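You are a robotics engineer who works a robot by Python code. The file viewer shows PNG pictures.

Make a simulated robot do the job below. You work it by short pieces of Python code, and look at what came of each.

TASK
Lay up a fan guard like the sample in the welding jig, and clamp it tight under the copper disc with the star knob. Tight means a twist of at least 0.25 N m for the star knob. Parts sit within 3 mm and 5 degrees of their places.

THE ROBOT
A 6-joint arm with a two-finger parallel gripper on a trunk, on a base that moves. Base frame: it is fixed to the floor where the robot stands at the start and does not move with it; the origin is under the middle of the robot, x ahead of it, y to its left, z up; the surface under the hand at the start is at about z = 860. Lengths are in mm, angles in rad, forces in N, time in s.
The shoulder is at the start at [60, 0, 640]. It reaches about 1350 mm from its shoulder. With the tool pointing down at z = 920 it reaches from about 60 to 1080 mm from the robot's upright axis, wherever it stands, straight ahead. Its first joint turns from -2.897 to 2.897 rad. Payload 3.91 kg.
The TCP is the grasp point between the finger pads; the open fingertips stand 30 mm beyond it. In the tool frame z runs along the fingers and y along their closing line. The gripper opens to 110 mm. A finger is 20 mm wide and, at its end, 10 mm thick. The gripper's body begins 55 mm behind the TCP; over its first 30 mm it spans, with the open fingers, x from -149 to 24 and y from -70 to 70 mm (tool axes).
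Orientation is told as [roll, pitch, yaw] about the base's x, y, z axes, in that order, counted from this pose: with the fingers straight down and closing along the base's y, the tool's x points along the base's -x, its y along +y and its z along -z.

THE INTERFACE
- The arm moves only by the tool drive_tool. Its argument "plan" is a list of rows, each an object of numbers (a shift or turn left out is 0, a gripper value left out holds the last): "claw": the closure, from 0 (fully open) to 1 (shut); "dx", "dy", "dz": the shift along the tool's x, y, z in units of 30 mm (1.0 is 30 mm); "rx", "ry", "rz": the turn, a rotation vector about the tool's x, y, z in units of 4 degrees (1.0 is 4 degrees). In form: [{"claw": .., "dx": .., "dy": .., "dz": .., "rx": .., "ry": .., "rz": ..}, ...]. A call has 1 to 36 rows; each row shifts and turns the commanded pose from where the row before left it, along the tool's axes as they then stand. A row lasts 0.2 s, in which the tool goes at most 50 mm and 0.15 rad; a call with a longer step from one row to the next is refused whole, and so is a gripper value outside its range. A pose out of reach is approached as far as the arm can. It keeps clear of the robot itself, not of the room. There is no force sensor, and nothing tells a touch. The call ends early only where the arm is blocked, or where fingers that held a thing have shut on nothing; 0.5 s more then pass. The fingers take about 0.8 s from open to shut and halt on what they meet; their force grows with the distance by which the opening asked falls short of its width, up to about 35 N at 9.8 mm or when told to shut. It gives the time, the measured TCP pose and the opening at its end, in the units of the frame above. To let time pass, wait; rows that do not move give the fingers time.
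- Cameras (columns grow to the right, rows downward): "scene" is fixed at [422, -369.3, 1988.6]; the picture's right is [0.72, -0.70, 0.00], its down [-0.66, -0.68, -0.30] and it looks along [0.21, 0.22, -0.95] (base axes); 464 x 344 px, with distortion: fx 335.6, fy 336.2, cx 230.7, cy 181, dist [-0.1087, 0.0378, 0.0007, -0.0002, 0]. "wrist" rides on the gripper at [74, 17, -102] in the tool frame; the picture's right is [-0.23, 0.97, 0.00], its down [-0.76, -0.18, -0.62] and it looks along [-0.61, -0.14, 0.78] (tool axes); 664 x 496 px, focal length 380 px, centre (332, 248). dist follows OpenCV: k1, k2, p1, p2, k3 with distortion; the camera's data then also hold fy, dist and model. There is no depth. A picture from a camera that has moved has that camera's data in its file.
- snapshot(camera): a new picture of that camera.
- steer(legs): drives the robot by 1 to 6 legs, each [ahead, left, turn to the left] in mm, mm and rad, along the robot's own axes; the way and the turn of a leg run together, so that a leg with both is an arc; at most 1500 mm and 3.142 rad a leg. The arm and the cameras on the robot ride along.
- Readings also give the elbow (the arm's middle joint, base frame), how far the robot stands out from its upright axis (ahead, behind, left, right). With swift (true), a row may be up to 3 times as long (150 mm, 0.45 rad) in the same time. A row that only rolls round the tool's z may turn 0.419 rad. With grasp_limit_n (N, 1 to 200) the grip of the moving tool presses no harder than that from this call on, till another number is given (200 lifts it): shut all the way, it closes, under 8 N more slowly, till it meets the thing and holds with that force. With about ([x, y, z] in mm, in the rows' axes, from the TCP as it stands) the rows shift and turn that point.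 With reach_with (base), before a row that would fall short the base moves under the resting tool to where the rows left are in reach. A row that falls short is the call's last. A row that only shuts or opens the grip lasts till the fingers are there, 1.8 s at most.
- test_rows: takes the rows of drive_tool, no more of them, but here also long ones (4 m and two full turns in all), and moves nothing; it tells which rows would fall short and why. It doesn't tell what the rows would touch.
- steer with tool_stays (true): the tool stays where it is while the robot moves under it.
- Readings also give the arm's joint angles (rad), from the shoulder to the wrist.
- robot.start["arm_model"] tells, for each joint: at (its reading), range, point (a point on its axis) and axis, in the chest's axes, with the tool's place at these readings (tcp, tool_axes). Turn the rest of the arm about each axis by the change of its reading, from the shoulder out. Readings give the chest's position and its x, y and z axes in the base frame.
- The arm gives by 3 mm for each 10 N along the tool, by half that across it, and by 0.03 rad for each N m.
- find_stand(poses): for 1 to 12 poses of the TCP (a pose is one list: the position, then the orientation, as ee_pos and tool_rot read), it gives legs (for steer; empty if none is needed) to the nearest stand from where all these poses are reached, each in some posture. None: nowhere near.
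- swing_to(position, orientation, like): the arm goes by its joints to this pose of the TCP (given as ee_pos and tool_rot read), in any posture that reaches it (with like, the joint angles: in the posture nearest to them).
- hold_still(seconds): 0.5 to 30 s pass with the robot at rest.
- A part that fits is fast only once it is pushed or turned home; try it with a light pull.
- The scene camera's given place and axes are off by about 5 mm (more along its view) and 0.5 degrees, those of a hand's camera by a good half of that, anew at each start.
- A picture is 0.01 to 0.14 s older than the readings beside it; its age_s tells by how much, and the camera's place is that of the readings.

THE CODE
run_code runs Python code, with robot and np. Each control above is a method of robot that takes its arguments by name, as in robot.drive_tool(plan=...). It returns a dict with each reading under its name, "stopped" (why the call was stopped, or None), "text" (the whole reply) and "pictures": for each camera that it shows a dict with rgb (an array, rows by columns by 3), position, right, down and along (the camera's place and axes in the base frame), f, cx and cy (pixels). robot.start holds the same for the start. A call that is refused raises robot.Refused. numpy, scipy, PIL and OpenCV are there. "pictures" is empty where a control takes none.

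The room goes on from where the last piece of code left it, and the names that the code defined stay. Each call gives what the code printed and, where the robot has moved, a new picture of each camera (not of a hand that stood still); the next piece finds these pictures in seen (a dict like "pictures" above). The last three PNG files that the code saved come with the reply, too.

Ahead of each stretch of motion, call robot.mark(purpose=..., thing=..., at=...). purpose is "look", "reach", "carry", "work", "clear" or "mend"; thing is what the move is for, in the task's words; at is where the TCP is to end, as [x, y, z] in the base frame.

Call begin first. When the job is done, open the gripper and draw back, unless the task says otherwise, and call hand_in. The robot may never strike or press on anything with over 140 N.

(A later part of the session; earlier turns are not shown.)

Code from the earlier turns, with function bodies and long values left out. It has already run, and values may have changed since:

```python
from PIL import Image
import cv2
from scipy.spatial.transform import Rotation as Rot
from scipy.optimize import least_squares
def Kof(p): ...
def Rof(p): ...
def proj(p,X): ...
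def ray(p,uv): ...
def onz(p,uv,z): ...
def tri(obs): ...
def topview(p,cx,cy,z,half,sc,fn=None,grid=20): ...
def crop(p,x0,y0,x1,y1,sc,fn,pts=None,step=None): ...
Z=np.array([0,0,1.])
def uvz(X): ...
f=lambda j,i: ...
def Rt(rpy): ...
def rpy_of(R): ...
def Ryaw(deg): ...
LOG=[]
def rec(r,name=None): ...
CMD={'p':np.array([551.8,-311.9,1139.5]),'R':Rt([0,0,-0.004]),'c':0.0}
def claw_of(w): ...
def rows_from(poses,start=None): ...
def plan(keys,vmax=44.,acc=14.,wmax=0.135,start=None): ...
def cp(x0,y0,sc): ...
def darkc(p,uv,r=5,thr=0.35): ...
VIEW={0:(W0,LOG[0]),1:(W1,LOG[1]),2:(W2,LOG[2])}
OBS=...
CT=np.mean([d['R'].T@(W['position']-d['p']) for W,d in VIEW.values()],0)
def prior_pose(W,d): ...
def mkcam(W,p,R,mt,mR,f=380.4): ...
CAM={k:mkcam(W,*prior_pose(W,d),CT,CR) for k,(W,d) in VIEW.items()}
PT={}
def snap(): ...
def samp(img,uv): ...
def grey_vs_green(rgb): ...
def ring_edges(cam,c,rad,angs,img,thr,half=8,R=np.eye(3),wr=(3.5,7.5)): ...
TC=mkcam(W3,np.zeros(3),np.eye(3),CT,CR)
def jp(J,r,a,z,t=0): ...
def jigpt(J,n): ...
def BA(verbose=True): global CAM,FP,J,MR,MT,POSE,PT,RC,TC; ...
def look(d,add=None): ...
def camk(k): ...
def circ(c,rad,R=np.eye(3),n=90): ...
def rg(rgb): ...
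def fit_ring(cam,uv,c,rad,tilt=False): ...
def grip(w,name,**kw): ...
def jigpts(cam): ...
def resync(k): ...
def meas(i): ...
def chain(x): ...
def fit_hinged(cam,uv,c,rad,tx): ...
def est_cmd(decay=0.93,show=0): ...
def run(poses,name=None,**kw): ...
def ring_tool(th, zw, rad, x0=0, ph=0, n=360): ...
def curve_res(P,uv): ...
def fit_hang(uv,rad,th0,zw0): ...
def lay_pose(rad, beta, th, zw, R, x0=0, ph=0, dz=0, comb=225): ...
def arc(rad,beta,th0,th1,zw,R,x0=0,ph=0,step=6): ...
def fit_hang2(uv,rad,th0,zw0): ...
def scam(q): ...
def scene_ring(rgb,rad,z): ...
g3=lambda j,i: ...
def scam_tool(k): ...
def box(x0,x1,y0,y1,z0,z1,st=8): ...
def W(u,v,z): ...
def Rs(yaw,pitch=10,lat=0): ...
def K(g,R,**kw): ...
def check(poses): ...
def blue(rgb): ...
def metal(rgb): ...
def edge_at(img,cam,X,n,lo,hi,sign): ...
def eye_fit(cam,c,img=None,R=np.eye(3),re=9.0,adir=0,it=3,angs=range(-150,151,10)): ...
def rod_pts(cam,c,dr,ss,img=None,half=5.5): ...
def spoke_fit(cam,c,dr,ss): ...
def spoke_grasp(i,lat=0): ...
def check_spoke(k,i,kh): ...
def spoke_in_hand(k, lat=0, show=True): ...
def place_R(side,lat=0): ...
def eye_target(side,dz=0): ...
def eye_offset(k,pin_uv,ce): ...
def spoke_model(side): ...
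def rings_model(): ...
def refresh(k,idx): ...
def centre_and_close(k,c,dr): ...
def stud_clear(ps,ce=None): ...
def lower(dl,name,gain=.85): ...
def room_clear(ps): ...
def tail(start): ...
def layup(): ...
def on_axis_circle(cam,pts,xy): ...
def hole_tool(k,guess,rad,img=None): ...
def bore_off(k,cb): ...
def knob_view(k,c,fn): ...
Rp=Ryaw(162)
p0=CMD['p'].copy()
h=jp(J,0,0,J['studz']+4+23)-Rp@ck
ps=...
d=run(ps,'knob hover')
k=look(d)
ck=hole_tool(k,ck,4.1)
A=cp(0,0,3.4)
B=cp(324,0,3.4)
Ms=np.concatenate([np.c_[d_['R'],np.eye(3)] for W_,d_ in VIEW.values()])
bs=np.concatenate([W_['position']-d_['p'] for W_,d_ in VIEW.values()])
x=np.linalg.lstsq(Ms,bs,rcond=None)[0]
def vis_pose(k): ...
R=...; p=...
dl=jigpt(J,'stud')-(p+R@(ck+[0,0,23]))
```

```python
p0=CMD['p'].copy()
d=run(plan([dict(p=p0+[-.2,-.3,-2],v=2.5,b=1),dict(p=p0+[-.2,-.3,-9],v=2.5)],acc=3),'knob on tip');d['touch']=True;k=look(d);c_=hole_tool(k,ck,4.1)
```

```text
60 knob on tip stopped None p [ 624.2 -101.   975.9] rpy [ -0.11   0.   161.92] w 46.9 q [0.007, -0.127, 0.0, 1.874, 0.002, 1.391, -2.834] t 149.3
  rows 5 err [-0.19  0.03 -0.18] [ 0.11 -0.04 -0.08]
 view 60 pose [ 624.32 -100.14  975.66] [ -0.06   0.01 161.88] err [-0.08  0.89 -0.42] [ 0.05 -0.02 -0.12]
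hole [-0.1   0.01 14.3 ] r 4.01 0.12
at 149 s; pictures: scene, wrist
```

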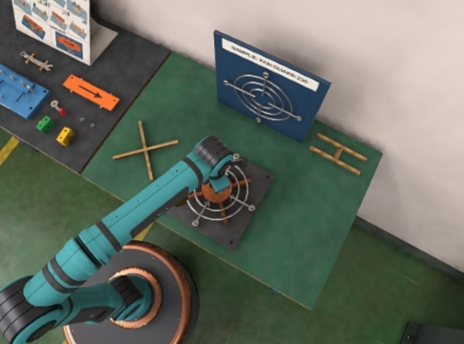

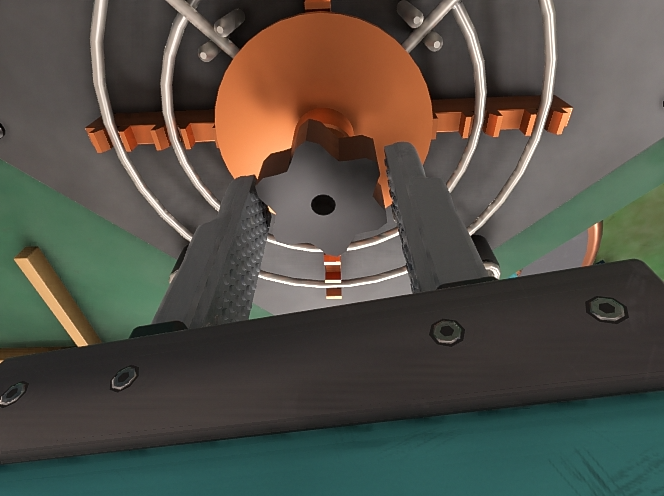

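```python
robot.mark(purpose='work',thing='star knob',at=[624.5,-101,961])
p0=CMD['p'].copy()
d=run(plan([dict(p=p0-7*Z,v=2.5)],acc=3),'knob push');d['touch']=True;k=look(d);c_=hole_tool(k,ck,4.1)
```

```text
61 knob push stopped None p [ 623.4 -101.3  968.8] rpy [  0.     0.11 161.8 ] w 46.9 q [0.005, -0.127, 0.0, 1.888, 0.0, 1.375, -2.833] t 150.5
  rows 4 err [-0.99 -0.27 -0.28] [-0.04 -0.11 -0.2 ]
 view 61 pose [624.39 -99.82 968.65] [  0.03   0.15 161.8 ] err [ 0.    1.22 -0.43] [-0.08 -0.14 -0.2 ]
hole [-0.07 -0.02 14.3 ] r 4.07 0.12
at 151 s; pictures: scene, wrist
```

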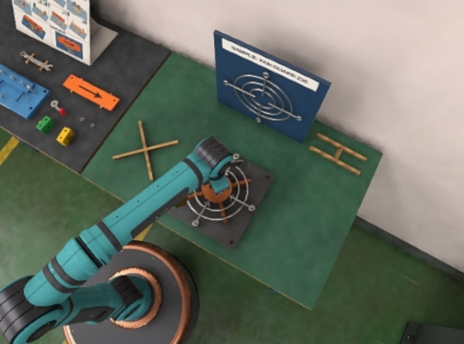

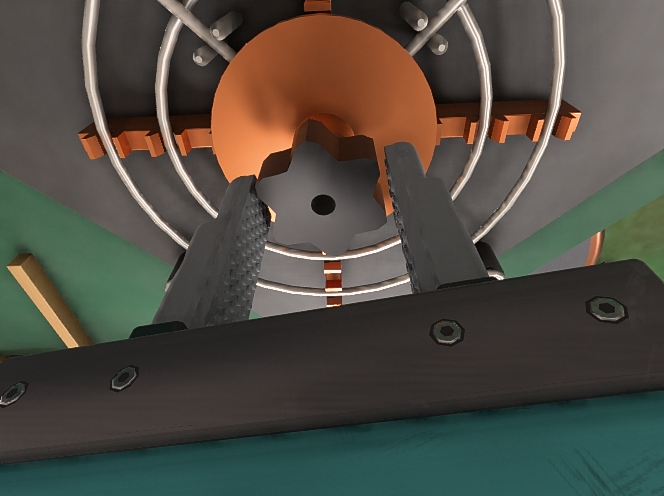

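```python
p0=CMD['p'].copy()
d=run(plan([dict(p=p0-6*Z,v=2.5)],acc=3),'knob push');d['touch']=True;k=look(d);c_=hole_tool(k,ck,4.1)
```

```text
62 knob push stopped None p [ 625.1 -100.7  967.8] rpy [ -0.17   0.29 161.86] w 46.9 q [0.005, -0.126, 0.0, 1.89, 0.0, 1.374, -2.833] t 151.4
  rows 3 err [0.71 0.33 4.72] [ 0.07 -0.33 -0.14]
 view 62 pose [625.29 -99.46 967.43] [ -0.14   0.23 161.84] err [0.9  1.57 4.36] [ 0.07 -0.26 -0.16]
hole [ 0.26  0.08 14.3 ] r 4.05 0.12
at 151 s; pictures: scene, wrist
```

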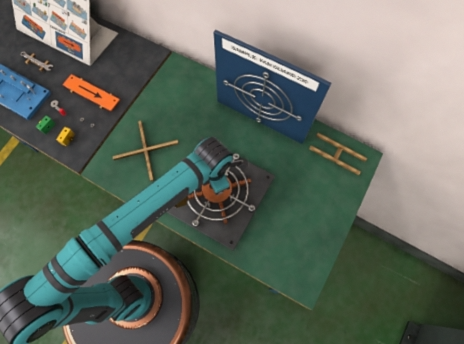

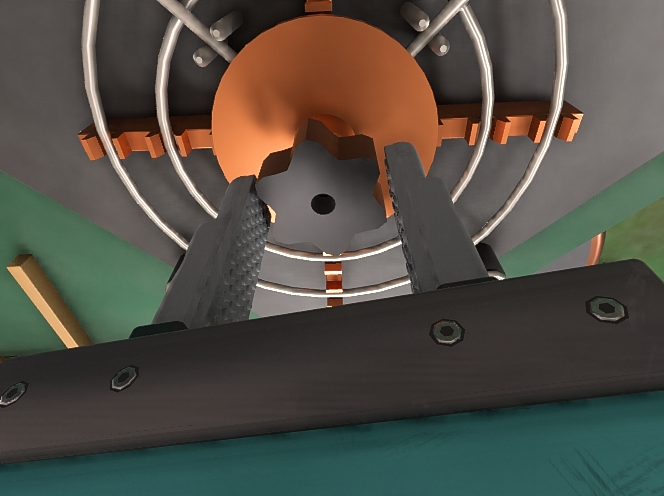

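```python
def turn(deg,dz=0,wmax=20.,acc=8.,claw=None):
    T=abs(deg);ss=np.linspace(0,T,400);v=np.minimum(wmax,np.sqrt(2*acc*np.minimum(ss,T-ss))+.3)
    t=np.r_[0,np.cumsum(np.diff(ss)/((v[1:]+v[:-1])/2))];n=int(np.ceil(t[-1]));fr=np.interp(np.arange(1,n+1)/n*t[-1],t,ss)/T
    return [(CMD['p']+dz*a*Z,CMD['R']@Rot.from_rotvec([0,0,np.radians(deg*a)]).as_matrix(),CMD['c'] if claw is None else claw) for a in fr]
def lobe_angle(k,c):
    img=VIEW[k][0]['rgb'].astype(float);cam=dict(TC);cam['rgb']=VIEW[k][0]['rgb'];return topview(cam,0,0,c[2],36,8,grid=10)
d=run(turn(162),'turn');d['touch']=True;k=look(d);c_=hole_tool(k,ck,4.1)
Image.fromarray(np.hstack([lobe_angle(62,ck),lobe_angle(k,ck)])).save('a.png')
```

```text
63 turn stopped None p [ 624.3 -100.7  967.2] rpy [0.06 0.11 0.29] w 46.9 q [0.005, -0.124, 0.0, 1.888, 0.0, 1.375, -0.012] t 154.4
  rows 11 err [-0.09  0.33  4.12] [0.06 0.11 0.29]
 view 63 pose [ 623.88 -101.16  966.87] [0.04 0.04 0.35] err [-0.52 -0.13  3.8 ] [0.04 0.04 0.35]
hole [ 0.21  0.01 14.3 ] r 4.19 0.08
at 154 s; pictures: scene, wrist, a.png
```

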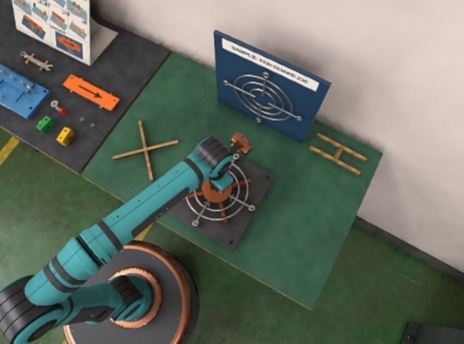

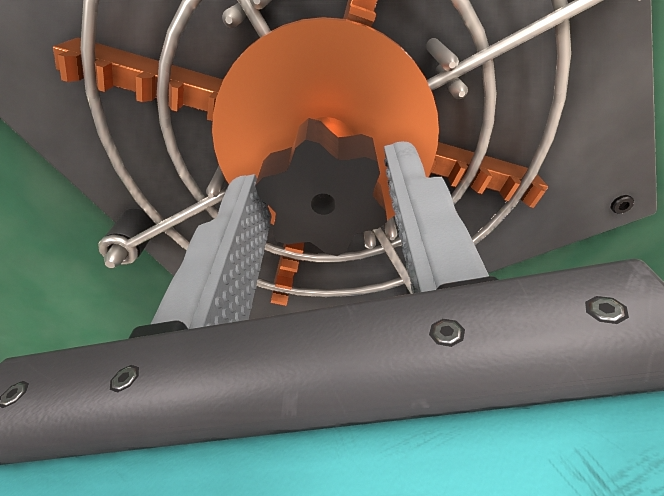

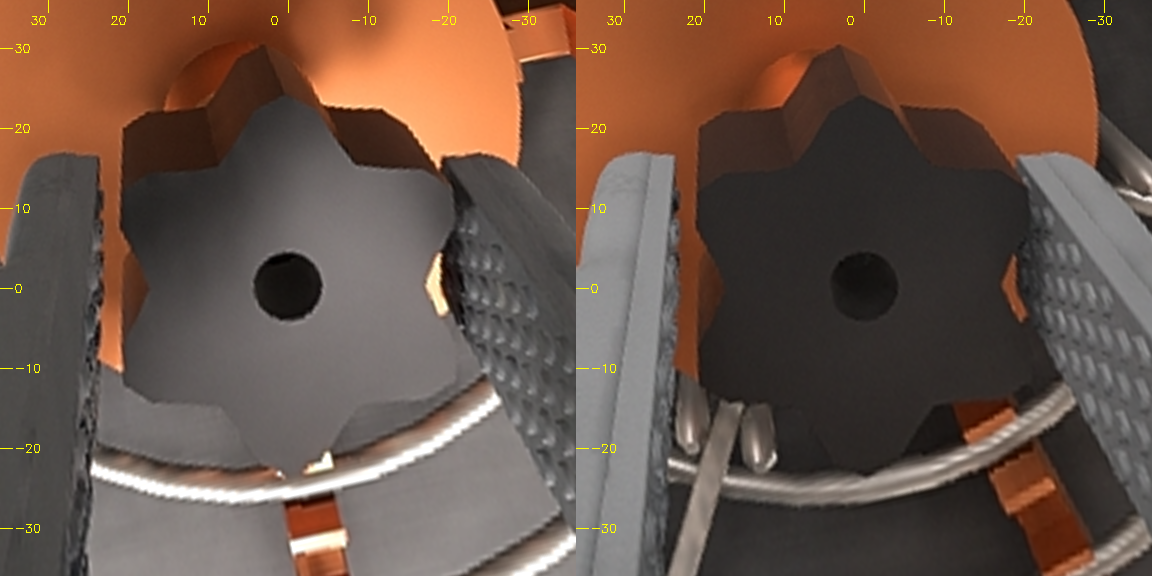

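```python
def disc_tool(k):
    rgb=cv2.GaussianBlur(VIEW[k][0]['rgb'].astype(float),(0,0),.6);img=(rgb[...,0]-rgb[...,2]);c=np.array([0,0,LOG[k]['p'][2]-904.]);pts=[]
    for t in np.radians(np.r_[-88:-44:2,46:90:2,-40:41:5]):
        e=np.array([np.cos(t),np.sin(t),0]);ss=np.arange(45,56,.04);uv=proj(TC,c+ss[:,None]*e);g=np.gradient(samp(img,uv));i=g.argmin();w=np.clip(-g[max(i-15,0):i+16],0,None)**2
        pts.append((uv[max(i-15,0):i+16]*w[:,None]).sum(0)/w.sum())
    x,f_=fit_ring(TC,np.array(pts),c,50);print(k,'disc in tool',x,round(np.std(f_),2),'ee z',LOG[k]['p'][2]);return x
d=run(turn(162,dz=1.0),'turn');d['touch']=True;k=look(d);c_=hole_tool(k,ck,4.1)
for i in range(59,k+1): disc_tool(i)
```

```text
64 turn stopped None p [ 623.8 -100.8  966.7] rpy [   0.      0.11 -161.69] w 46.9 q [0.005, -0.126, 0.0, 1.89, 0.002, 1.372, 2.813] t 157.1
  rows 11 err [-0.59  0.23  2.62] [ 0.04 -0.11  0.31]
 view 64 pose [624.54 -99.69 967.06] [   0.01    0.06 -161.72] err [0.15 1.34 2.99] [ 0.01 -0.06  0.28]
hole [ 0.27  0.07 14.3 ] r 4.07 0.11
59 disc in tool [ 0.08  0.29 80.5 ] 0.24 ee z 985.2
60 disc in tool [ 0.69 -0.66 71.82] 0.19 ee z 975.9
61 disc in tool [ 0.83 -0.4  64.35] 0.21 ee z 968.8
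62 disc in tool [ 0.67 -0.01 63.26] 0.2 ee z 967.8
63 disc in tool [-0.33 -0.05 63.22] 0.45 ee z 967.2
64 disc in tool [ 0.72  0.27 60.77] 0.63 ee z 966.7
at 157 s; pictures: scene, wrist
```

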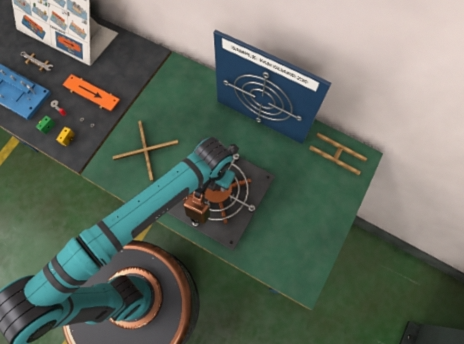

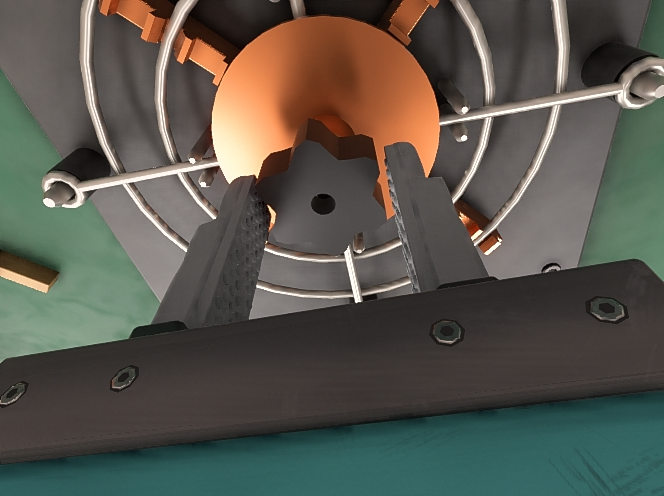

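```python
p0=CMD['p'].copy()
d=run(plan([dict(p=p0+5.8*Z,v=3)],acc=3),'light pull');d['touch']=True;k=look(d);c_=hole_tool(k,ck,4.1);disc_tool(k)
def shift_between(k0,k1,boxes):
    out=[]
    for x0,y0,x1,y1 in boxes:
        a=VIEW[k0][0]['rgb'][y0:y1,x0:x1].astype(np.float32).mean(2);b=VIEW[k1][0]['rgb'][y0:y1,x0:x1].astype(np.float32).mean(2)
        M=np.eye(2,3,dtype=np.float32);_,M=cv2.findTransformECC(a,b,M,cv2.MOTION_TRANSLATION,(3,100,1e-6),None,3);out.append(M[:,2])
    return np.array(out)
print(shift_between(64,k,[(30,160,100,215),(610,55,664,115)]))
```

```text
65 light pull stopped None p [ 623.8 -100.8  966.7] rpy [   0.      0.11 -161.69] w 46.9 q [0.005, -0.127, 0.0, 1.892, 0.002, 1.372, 2.813] t 158.0
  rows 3 err [-0.59  0.23 -3.18] [ 0.04 -0.11  0.31]
 view 65 pose [624.54 -99.71 967.06] [  -0.      0.07 -161.75] err [ 0.15  1.33 -2.81] [ 0.02 -0.06  0.25]
hole [ 0.28  0.07 14.3 ] r 4.08 0.1
65 disc in tool [ 0.75  0.24 60.56] 0.97 ee z 966.7
[[ 0.28  0.18]
 [ 0.17 -0.31]]
at 158 s; pictures: scene, wrist
```

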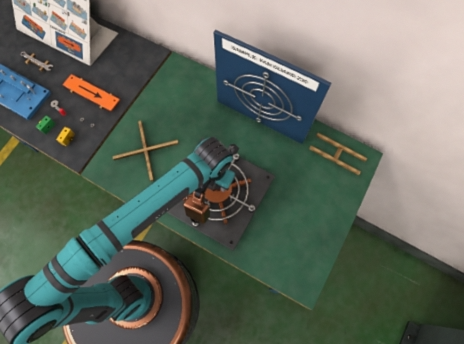

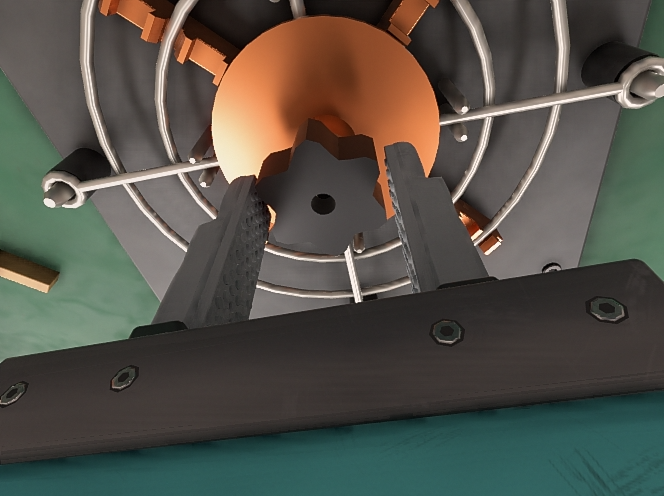

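```python
def rewind(deg=300,dz=0):
    keep=dict(CMD);ps=[]
    if dz: CMD['p']=CMD['p']+dz*Z;ps.append((CMD['p'],CMD['R'],CMD['c']))
    CMD['c']=claw_of(60);ps.append((CMD['p'],CMD['R'],CMD['c']))
    ps+=turn(-deg,wmax=23,acc=10);ps.append((ps[-1][0],ps[-1][1],1.0));CMD.update(keep)
    d=run(ps,'regrip');d['touch']=True;return d
def stroke(deg=300,dz=-1.0,**kw):
    d=run(turn(deg,dz=dz,**kw),'turn');d['touch']=True;k=look(d);c_=hole_tool(k,ck,4.1);return k
BX=[(30,160,100,215),(605,55,660,115)]
d=rewind(dz=-3.2);assert 44<d['w']<49
k=stroke();print(shift_between(64,k,BX))
Image.fromarray(np.hstack([lobe_angle(64,ck),lobe_angle(k,ck)])).save('a.png')
```

```text
66 regrip stopped None p [ 624.5 -100.9  966. ] rpy [ -0.11   0.17 138.08] w 46.9 q [0.005, -0.126, 0.0, 1.892, 0.0, 1.368, -2.419] t 163.0
  rows 19 err [ 0.11  0.13 -0.68] [-0.03 -0.2   0.08]
67 turn stopped None p [ 625.4 -100.9  965.1] rpy [  -0.17    0.23 -162.15] w 46.9 q [0.005, -0.126, 0.0, 1.894, 0.003, 1.368, 2.82] t 167.2
  rows 18 err [ 1.01  0.13 -0.58] [ 0.23 -0.17 -0.15]
 view 67 pose [625.13 -99.25 965.07] [  -0.12    0.17 -162.17] err [ 0.74  1.78 -0.61] [ 0.17 -0.12 -0.17]
hole [-0.82 -0.03 14.3 ] r 4.1 0.11
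[[0.36 4.42]
 [3.48 0.53]]
at 167 s; pictures: scene, wrist, a.png
```

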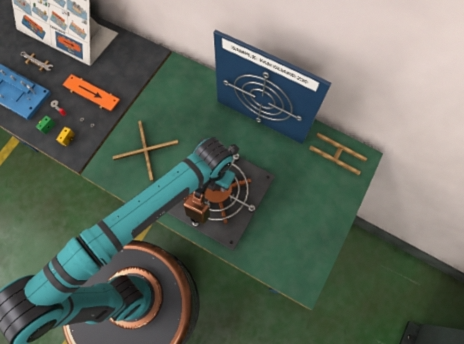

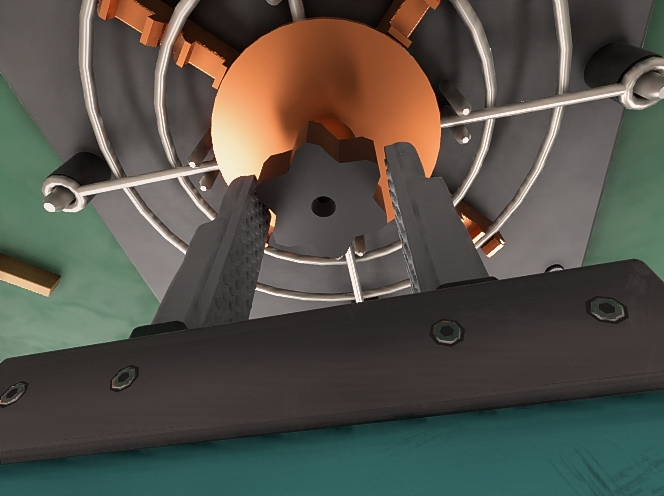

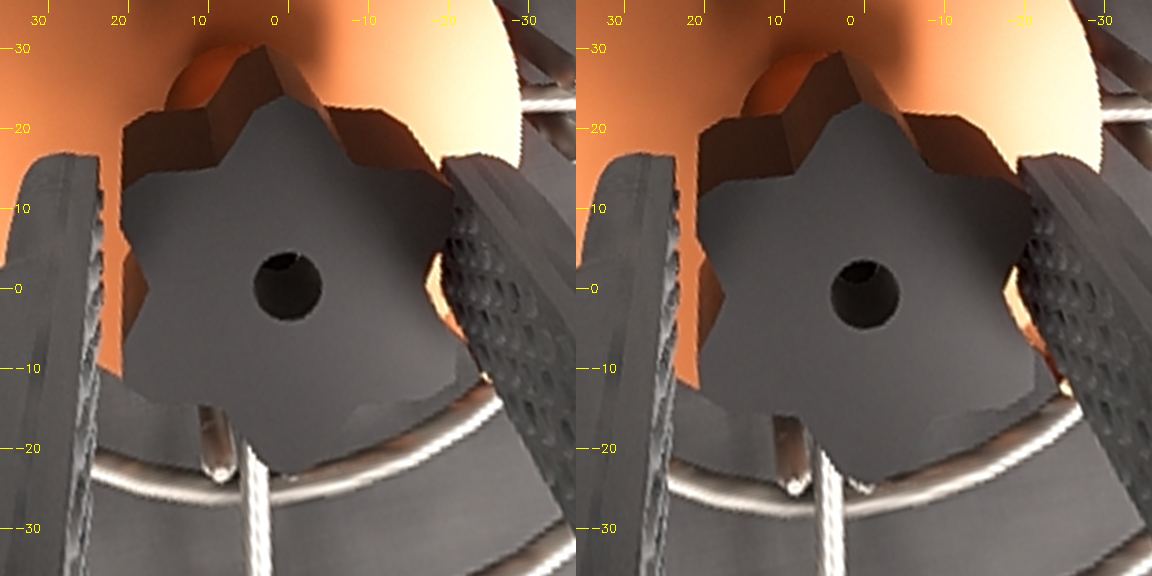

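```python
def rewind(deg=300,dz=0,**kw):
    keep=dict(CMD);CMD['c']=claw_of(58);ps=[(CMD['p'],CMD['R'],CMD['c'])]
    ps+=turn(-deg,dz=dz,wmax=23,acc=10);ps.append((ps[-1][0],ps[-1][1],1.0));CMD.update(keep)
    d=run(ps,'regrip',**kw);d['touch']=True;return d
def lag(k): return np.degrees(Rot.from_matrix(POSE[k][1]@CMD['R'].T).as_rotvec())[2]
kk=[67]
for n in range(2):
    d=rewind(grasp_limit_n=25);assert 44<d['w']<49
    k=stroke();kk.append(k);print('lag',lag(k))
    if lag(k)>.6: break
Image.fromarray(np.hstack([lobe_angle(i,ck) for i in kk])).save('a.png')
```

```text
68 regrip stopped None p [624.1 -99.8 965.1] rpy [  0.17   0.   138.25] w 47.2 q [0.002, -0.124, 0.0, 1.892, -0.002, 1.374, -2.417] t 172.4
  rows 18 err [-0.29  1.23 -0.58] [-0.13  0.11  0.25]
69 turn stopped None p [ 623.2 -101.6  965.3] rpy [   0.29   -0.11 -162.2 ] w 47.2 q [0.003, -0.124, 0.0, 1.895, -0.003, 1.37, 2.824] t 176.6
  rows 18 err [-1.19 -0.57  0.62] [-0.31  0.02 -0.2 ]
 view 69 pose [ 622.67 -100.28  964.45] [   0.27   -0.14 -162.23] err [-1.72  0.76 -0.23] [-0.3   0.05 -0.23]
hole [ 0.19 -0.05 14.3 ] r 4.11 0.29
lag -0.23158706814771277
70 regrip stopped None p [ 624.5 -101.4  963.3] rpy [  0.06  -0.06 138.25] w 47.2 q [0.003, -0.124, 0.0, 1.897, 0.0, 1.368, -2.419] t 181.4
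  rows 18 err [ 0.11 -0.37 -1.38] [-0.    0.08  0.25]
71 turn stopped None p [ 623.6 -100.4  962.9] rpy [   0.11    0.   -161.69] w 47.1 q [0.005, -0.124, 0.0, 1.899, -0.002, 1.365, 2.815] t 185.6
  rows 18 err [-0.79  0.63 -0.78] [-0.11 -0.04  0.31]
 view 71 pose [623.77 -99.76 962.28] [   0.09   -0.06 -161.69] err [-0.63  1.27 -1.4 ] [-0.1   0.03  0.31]
hole [-0.65 -0.26 14.3 ] r 4.12 0.43
lag 0.3084787316562031
at 186 s; pictures: scene, wrist, a.png
```

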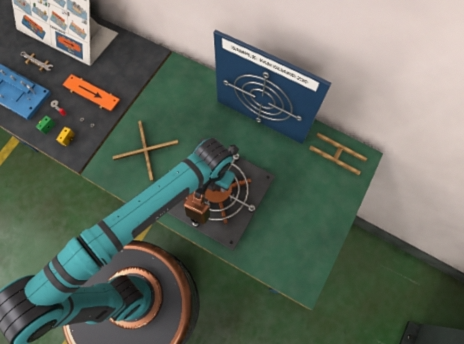

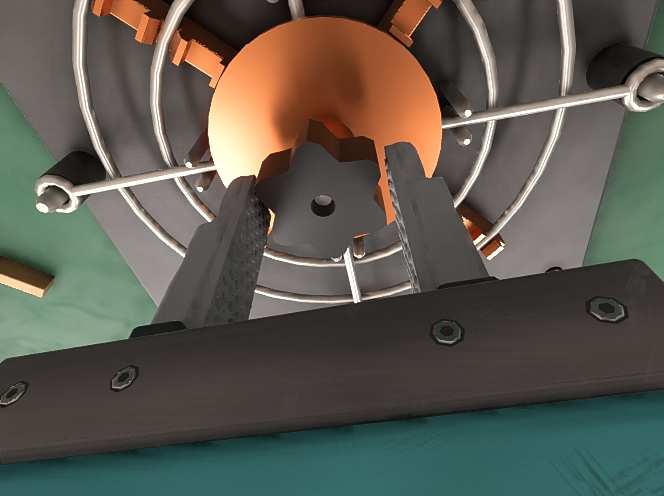

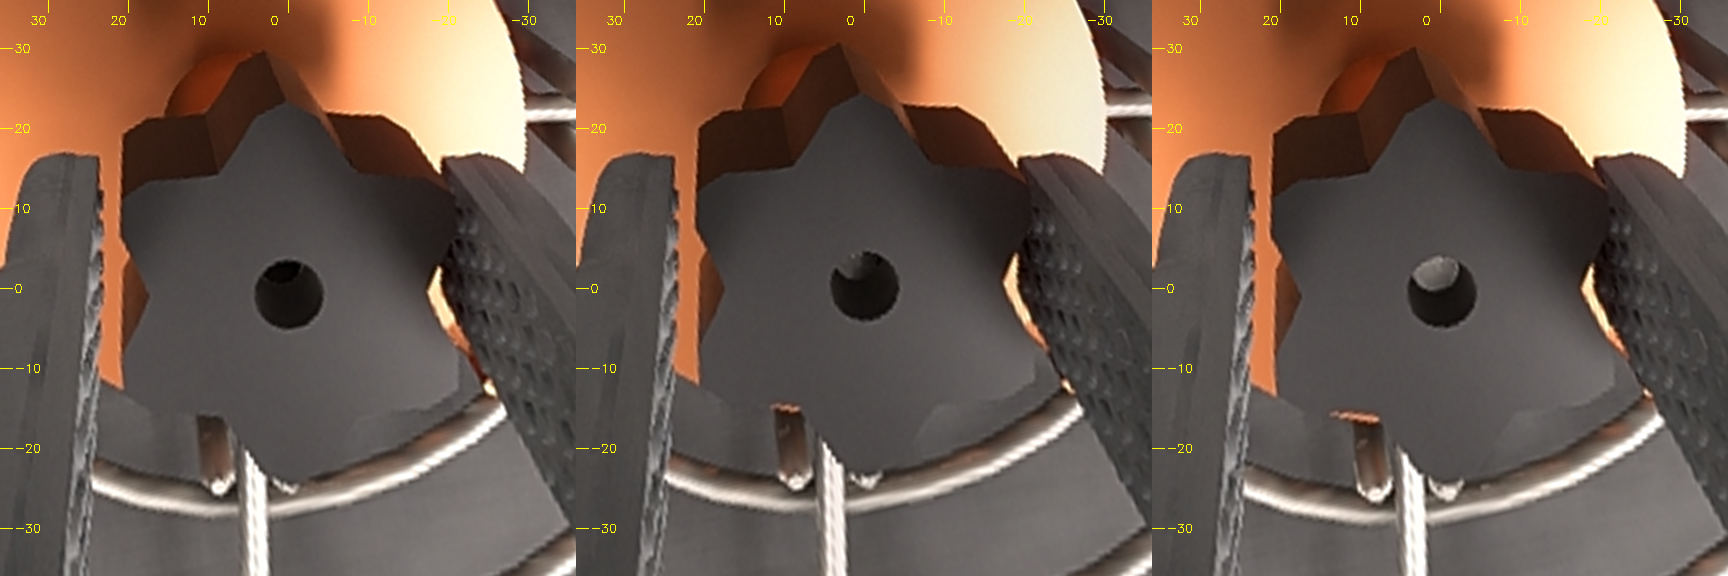

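```python
d=rewind(dz=-1.0);assert 44<d['w']<49
kk=[71]
for n in range(3):
    k=stroke(100,dz=-.4);kk.append(k);print('lag',lag(k))
    if lag(k)>.6: break
Image.fromarray(np.hstack([lobe_angle(i,ck) for i in kk[-3:]])).save('a.png')
```

```text
72 regrip stopped None p [ 623.3 -100.1  960.1] rpy [ -0.11  -0.06 138.03] w 47.2 q [0.005, -0.126, 0.0, 1.902, 0.003, 1.361, -2.419] t 191.0
  rows 18 err [-1.09  0.93 -2.58] [ 0.12 -0.03  0.03]
73 turn stopped None p [624.4 -99.  961.1] rpy [-0.11 -0.29 38.33] w 47.2 q [0.003, -0.126, 0.0, 1.902, 0.002, 1.356, -0.677] t 193.2
  rows 8 err [ 0.01  2.03 -1.18] [ 0.09 -0.3   0.33]
 view 73 pose [625.52 -99.45 960.28] [-0.07 -0.33 38.33] err [ 1.13  1.59 -2.  ] [ 0.15 -0.3   0.33]
hole [-1.25 -0.59 14.3 ] r 3.98 0.41
lag 0.3332974300138351
74 turn stopped None p [ 625.1 -101.4  959. ] rpy [  0.    -0.46 -61.54] w 47.2 q [0.003, -0.124, 0.0, 1.901, -0.005, 1.36, 1.07] t 195.5
  rows 8 err [ 0.71 -0.37 -2.88] [-0.4  -0.22  0.46]
 view 74 pose [ 624.5  -101.71  959.41] [  0.01  -0.39 -61.61] err [ 0.11 -0.67 -2.47] [-0.34 -0.19  0.39]
hole [-1.29 -0.54 14.3 ] r 3.98 0.4
lag 0.38733416915110047
75 turn stopped None p [ 623.1 -101.3  959.7] rpy [   0.06   -0.11 -161.34] w 47.2 q [0.005, -0.124, 0.0, 1.902, -0.002, 1.361, 2.808] t 197.7
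  rows 8 err [-1.29 -0.27 -1.78] [-0.09  0.09  0.66]
 view 75 pose [623.2  -99.76 960.15] [   0.09   -0.1  -161.33] err [-1.19  1.27 -1.32] [-0.12  0.06  0.67]
hole [-0.92 -0.5  14.3 ] r 4.21 0.49
lag 0.667640211035714
at 198 s; pictures: scene, wrist, a.png
```

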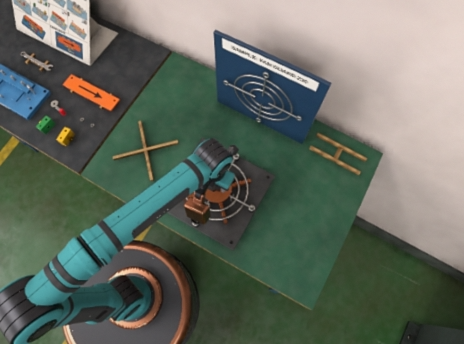

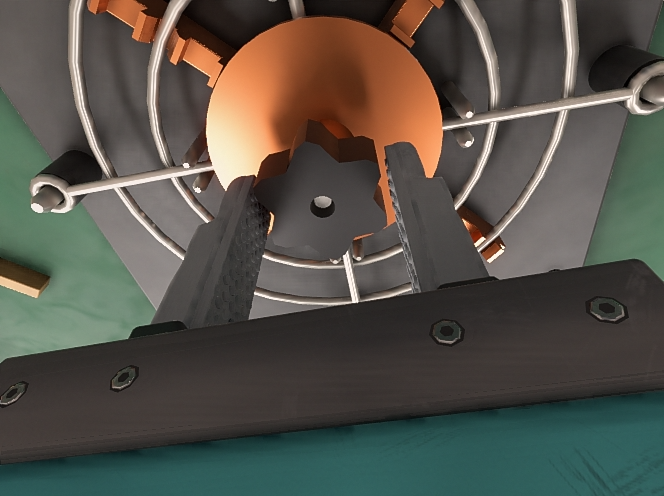

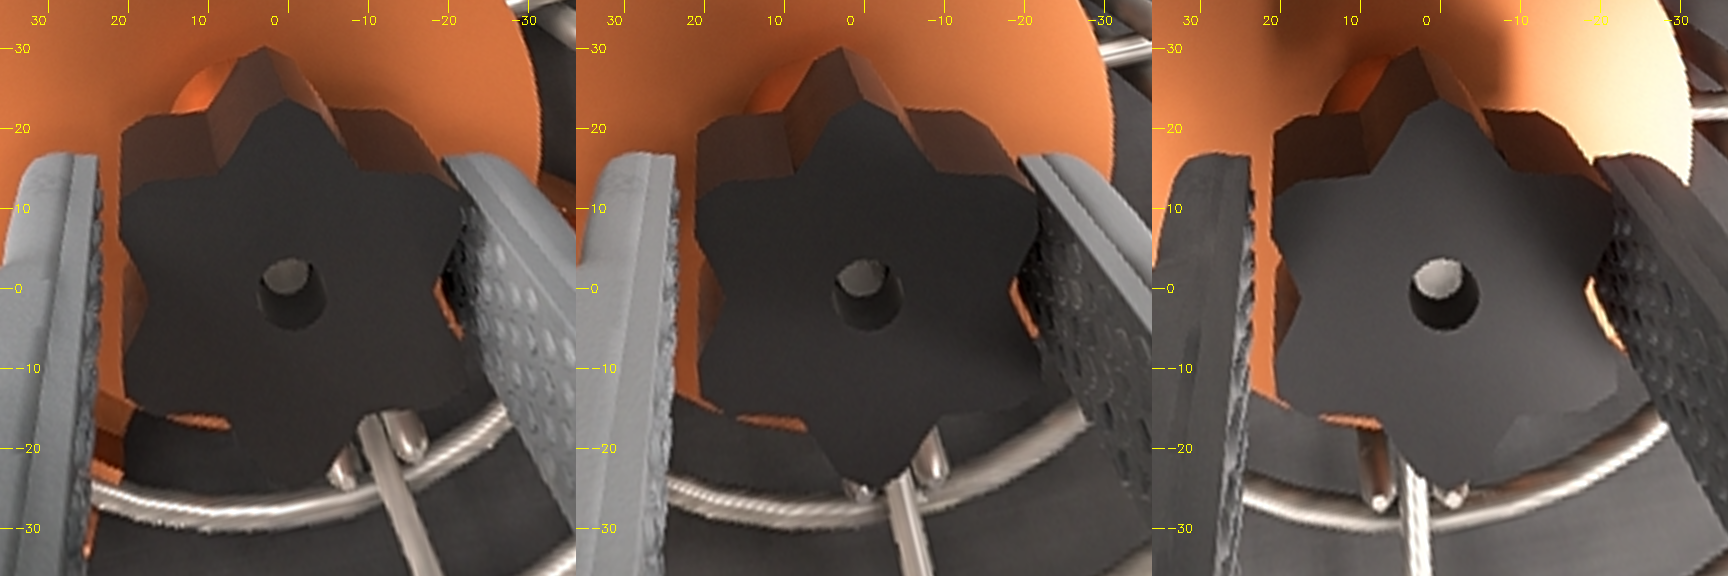

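```python
d=rewind(120,dz=-.5);assert 44<d['w']<49
kk=[75]
for n in range(4):
    k=stroke(30,dz=-.1,wmax=10,acc=6);kk.append(k);print('lag',lag(k))
    if lag(k)>1.15: break
Image.fromarray(np.hstack([lobe_angle(i,ck) for i in kk[-3:]])).save('a.png')
```

```text
76 regrip stopped None p [ 624.2 -100.3  958.1] rpy [  0.11   0.06 -41.88] w 47.0 q [0.005, -0.126, 0.0, 1.906, 0.0, 1.358, 0.723] t 201.2
  rows 10 err [-0.19  0.73 -2.88] [ 0.12 -0.03  0.12]
77 turn stopped None p [624.4 -99.9 958. ] rpy [  0.23   0.11 -70.87] w 45.6 q [0.003, -0.126, 0.0, 1.906, 0.002, 1.356, 1.232] t 203.0
  rows 5 err [ 0.01  1.13 -2.88] [ 0.18 -0.18  1.12]
 view 77 pose [623.76 -99.39 957.88] [  0.25   0.07 -70.94] err [-0.64  1.64 -3.  ] [ 0.14 -0.21  1.06]
hole [-2.39 -0.2  14.3 ] r 4.02 0.55
lag 1.0621786527431427
78 turn stopped None p [ 623.6 -100.5  958.3] rpy [   0.34    0.11 -101.24] w 47.0 q [0.005, -0.126, 0.0, 1.906, 0.0, 1.353, 1.759] t 204.7
  rows 5 err [-0.79  0.53 -2.48] [ 0.04 -0.36  0.76]
 view 78 pose [623.47 -99.73 958.26] [   0.31    0.07 -101.29] err [-0.92  1.31 -2.52] [ 0.01 -0.32  0.71]
hole [-2.82 -0.65 14.3 ] r 4.24 0.69
lag 0.7136813761902194
79 turn stopped None p [ 623.  -101.3  958.7] rpy [   0.     -0.06 -130.92] w 47.0 q [0.005, -0.126, 0.0, 1.904, -0.003, 1.358, 2.279] t 206.4
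  rows 5 err [-1.39 -0.27 -1.98] [-0.04  0.04  1.08]
 view 79 pose [ 623.24 -100.36  958.57] [   0.07   -0.12 -131.  ] err [-1.15  0.68 -2.11] [-0.14  0.02  1.  ]
hole [-1.89 -0.8  14.3 ] r 3.88 0.39
lag 0.9956977056046759
80 turn stopped None p [ 623.  -102.2  957.5] rpy [  -0.11   -0.06 -160.94] w 47.0 q [0.005, -0.126, 0.0, 1.906, 0.0, 1.361, 2.801] t 208.1
  rows 5 err [-1.39 -1.17 -3.08] [0.09 0.09 1.06]
 view 80 pose [ 623.11 -101.04  957.79] [  -0.07   -0.11 -161.01] err [-1.28 -0.   -2.79] [0.03 0.13 0.99]
hole [-0.76 -0.7  14.3 ] r 4.2 0.54
lag 0.9906470228213798
at 208 s; pictures: scene, wrist, a.png
```

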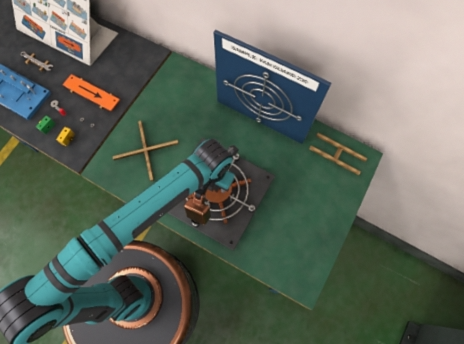

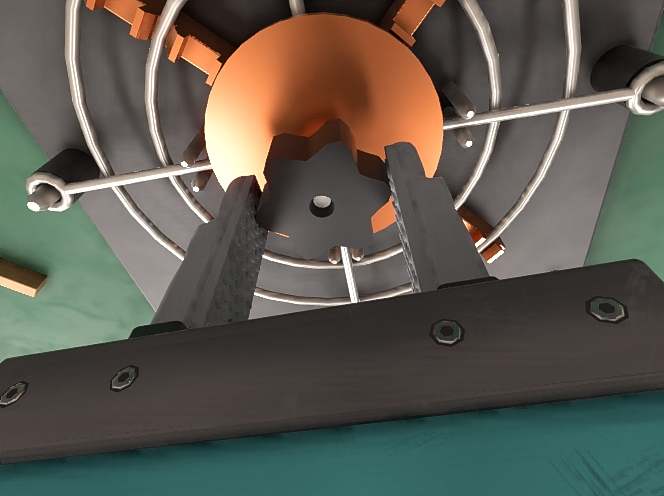

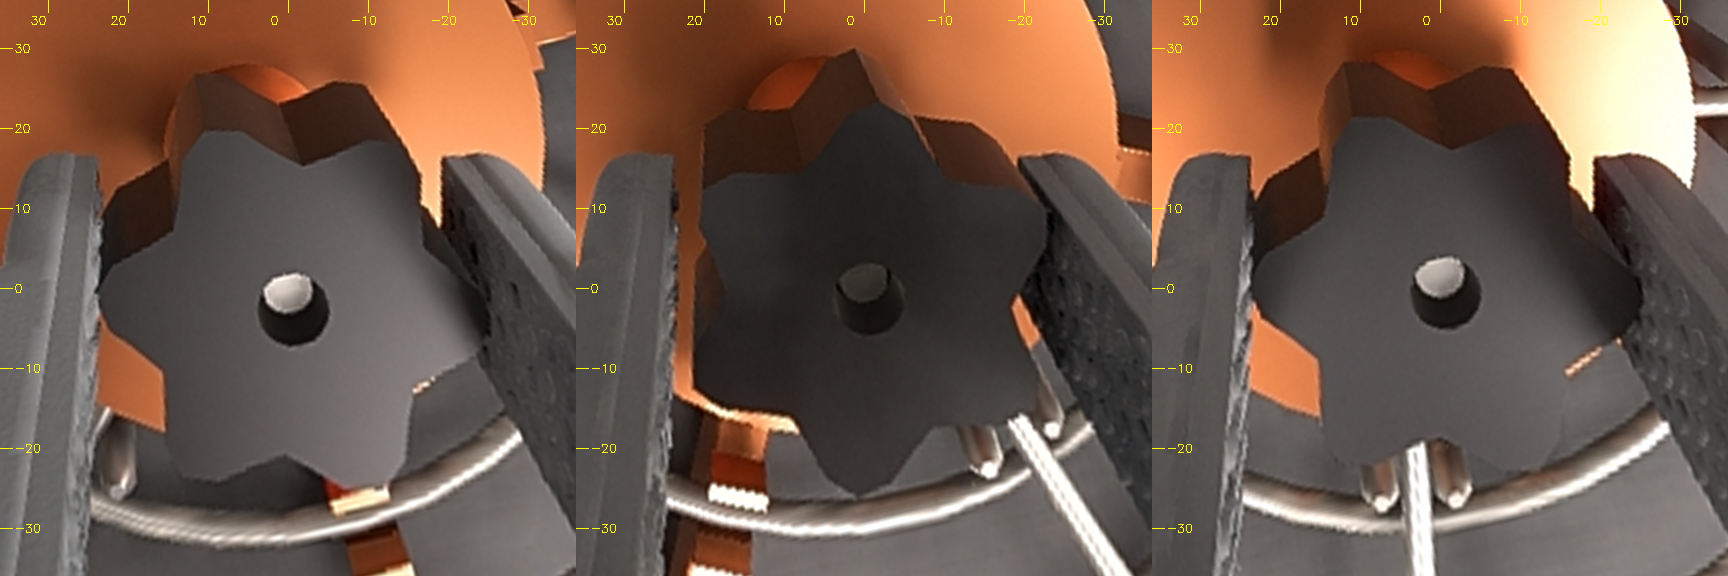

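```python
d=rewind(32,dz=0,grasp_limit_n=200);assert 44<d['w']<49
k0=look(d)
k=stroke(33,dz=-1.5,wmax=6,acc=4);print('lag',lag(k))
Image.fromarray(np.hstack([lobe_angle(i,ck) for i in (77,k0,k)])).save('a.png')
```

```text
81 regrip stopped None p [ 624.3 -102.2  960.4] rpy [   0.23    0.11 -129.89] w 47.1 q [0.005, -0.126, 0.0, 1.906, 0.0, 1.356, 2.258] t 210.7
  rows 6 err [-0.09 -1.17 -0.18] [-0.06 -0.25  0.11]
 view 81 pose [ 624.17 -100.93  959.31] [   0.21    0.09 -129.91] err [-0.22  0.11 -1.27] [-0.06 -0.22  0.09]
82 turn stopped None p [ 626.1 -100.8  957.4] rpy [   0.29   -0.17 -161.23] w 46.1 q [0.002, -0.122, 0.0, 1.902, -0.005, 1.361, 2.806] t 212.7
  rows 7 err [ 1.71  0.23 -1.68] [-0.33  0.08  1.77]
 view 82 pose [625.9  -99.06 957.01] [   0.21   -0.21 -161.16] err [ 1.51  1.98 -2.07] [-0.27  0.14  1.84]
hole [-2.87 -0.64 14.3 ] r 4.23 0.53
lag 1.8356548242605284
at 213 s; pictures: scene, wrist, a.png
```

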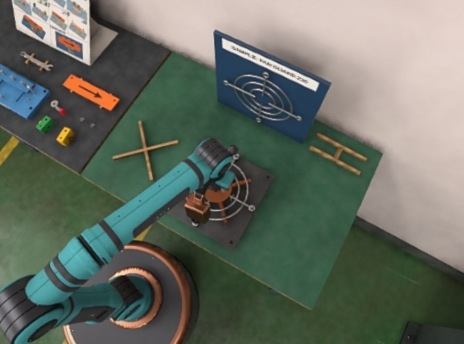

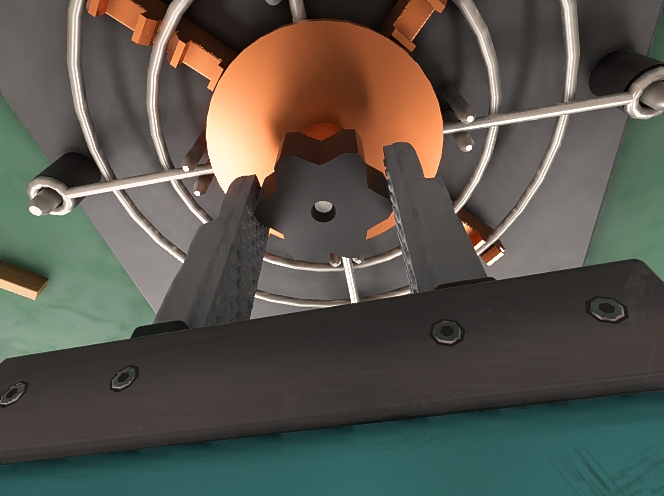

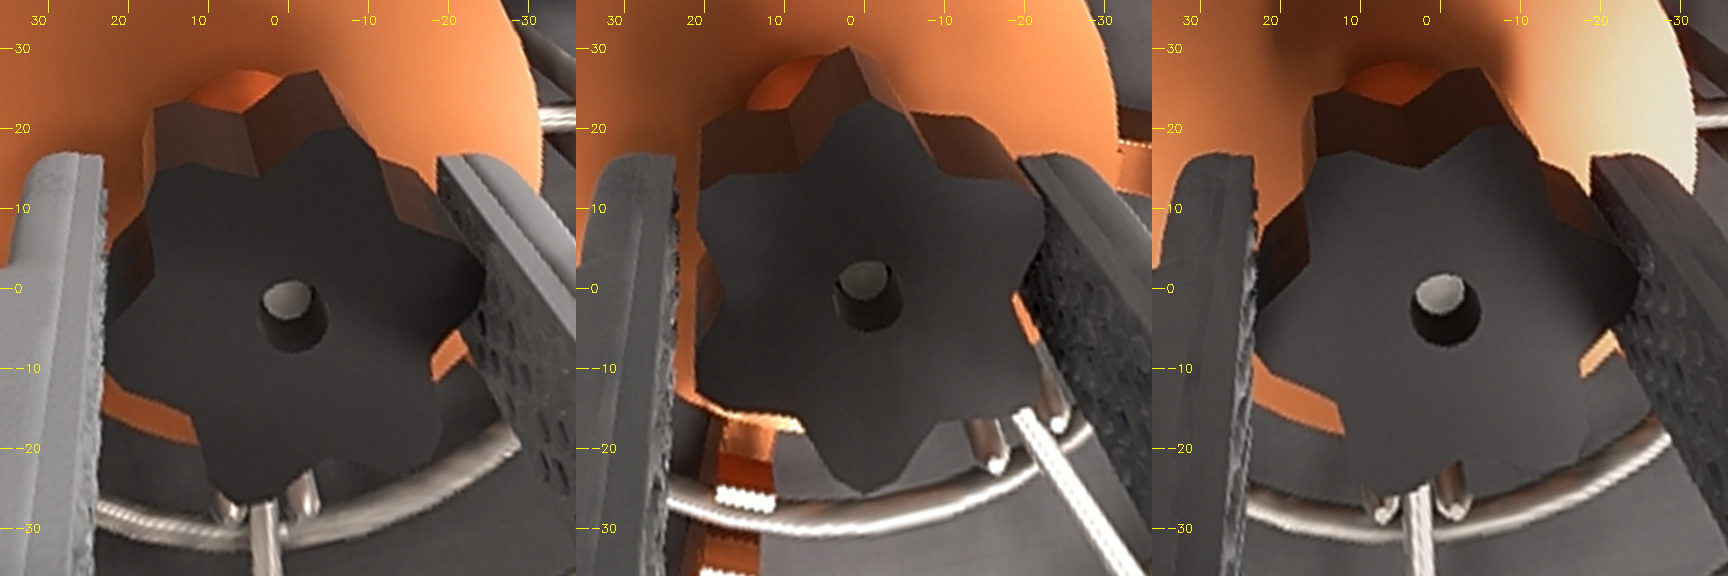

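```python
robot.mark(purpose='clear',thing='star knob',at=[670,-320,1110])
d=grip(66,'release');kr=look(d);p0=CMD['p'].copy()
ps=plan([dict(p=p0+60*Z,v=26,b=28),dict(p=[670,-320,1110],w=110)]);check(ps)
d=run(ps,'clear');k=look(d)
def layup2(): return layup()+[0,0,.6]
crop(CAM[kr],0,0,664,330,2,'a.png',proj(CAM[kr],layup2()))
crop(CAM[k],0,0,330,300,4,'b.png',proj(CAM[k],layup2()))
Sn=robot.snapshot(camera='scene')['pictures']['scene'];crop(Sn,100,20,400,280,4,'c.png')
```

```text
83 release stopped None p [ 623.6 -101.5  957.1] rpy [  -0.06    0.23 -162.89] w 66.3 q [0.005, -0.124, 0.0, 1.908, 0.002, 1.354, 2.834] t 213.2
  rows 1 err [-0.79 -0.47 -1.98] [ 0.12 -0.2   0.11]
 view 83 pose [ 623.45 -100.03  956.67] [  -0.03    0.14 -162.93] err [-0.94  1.   -2.4 ] [ 0.07 -0.12  0.07]
11 every row is in reach
84 clear stopped None p [ 670.4 -320.6 1107.5] rpy [  -0.34    0.   -162.78] w 108.7 q [0.375, 0.03, 0.0, 1.47, 0.005, 1.641, 2.464] t 216.4
  rows 11 err [ 0.4 -0.6 -2.5] [0.33 0.1  0.22]
 view 84 pose [ 671.67 -319.78 1107.8 ] [  -0.29    0.01 -162.8 ] err [ 1.67  0.22 -2.2 ] [0.28 0.08 0.2 ]
at 216 s; pictures: scene, wrist, a.png, b.png, c.png
```

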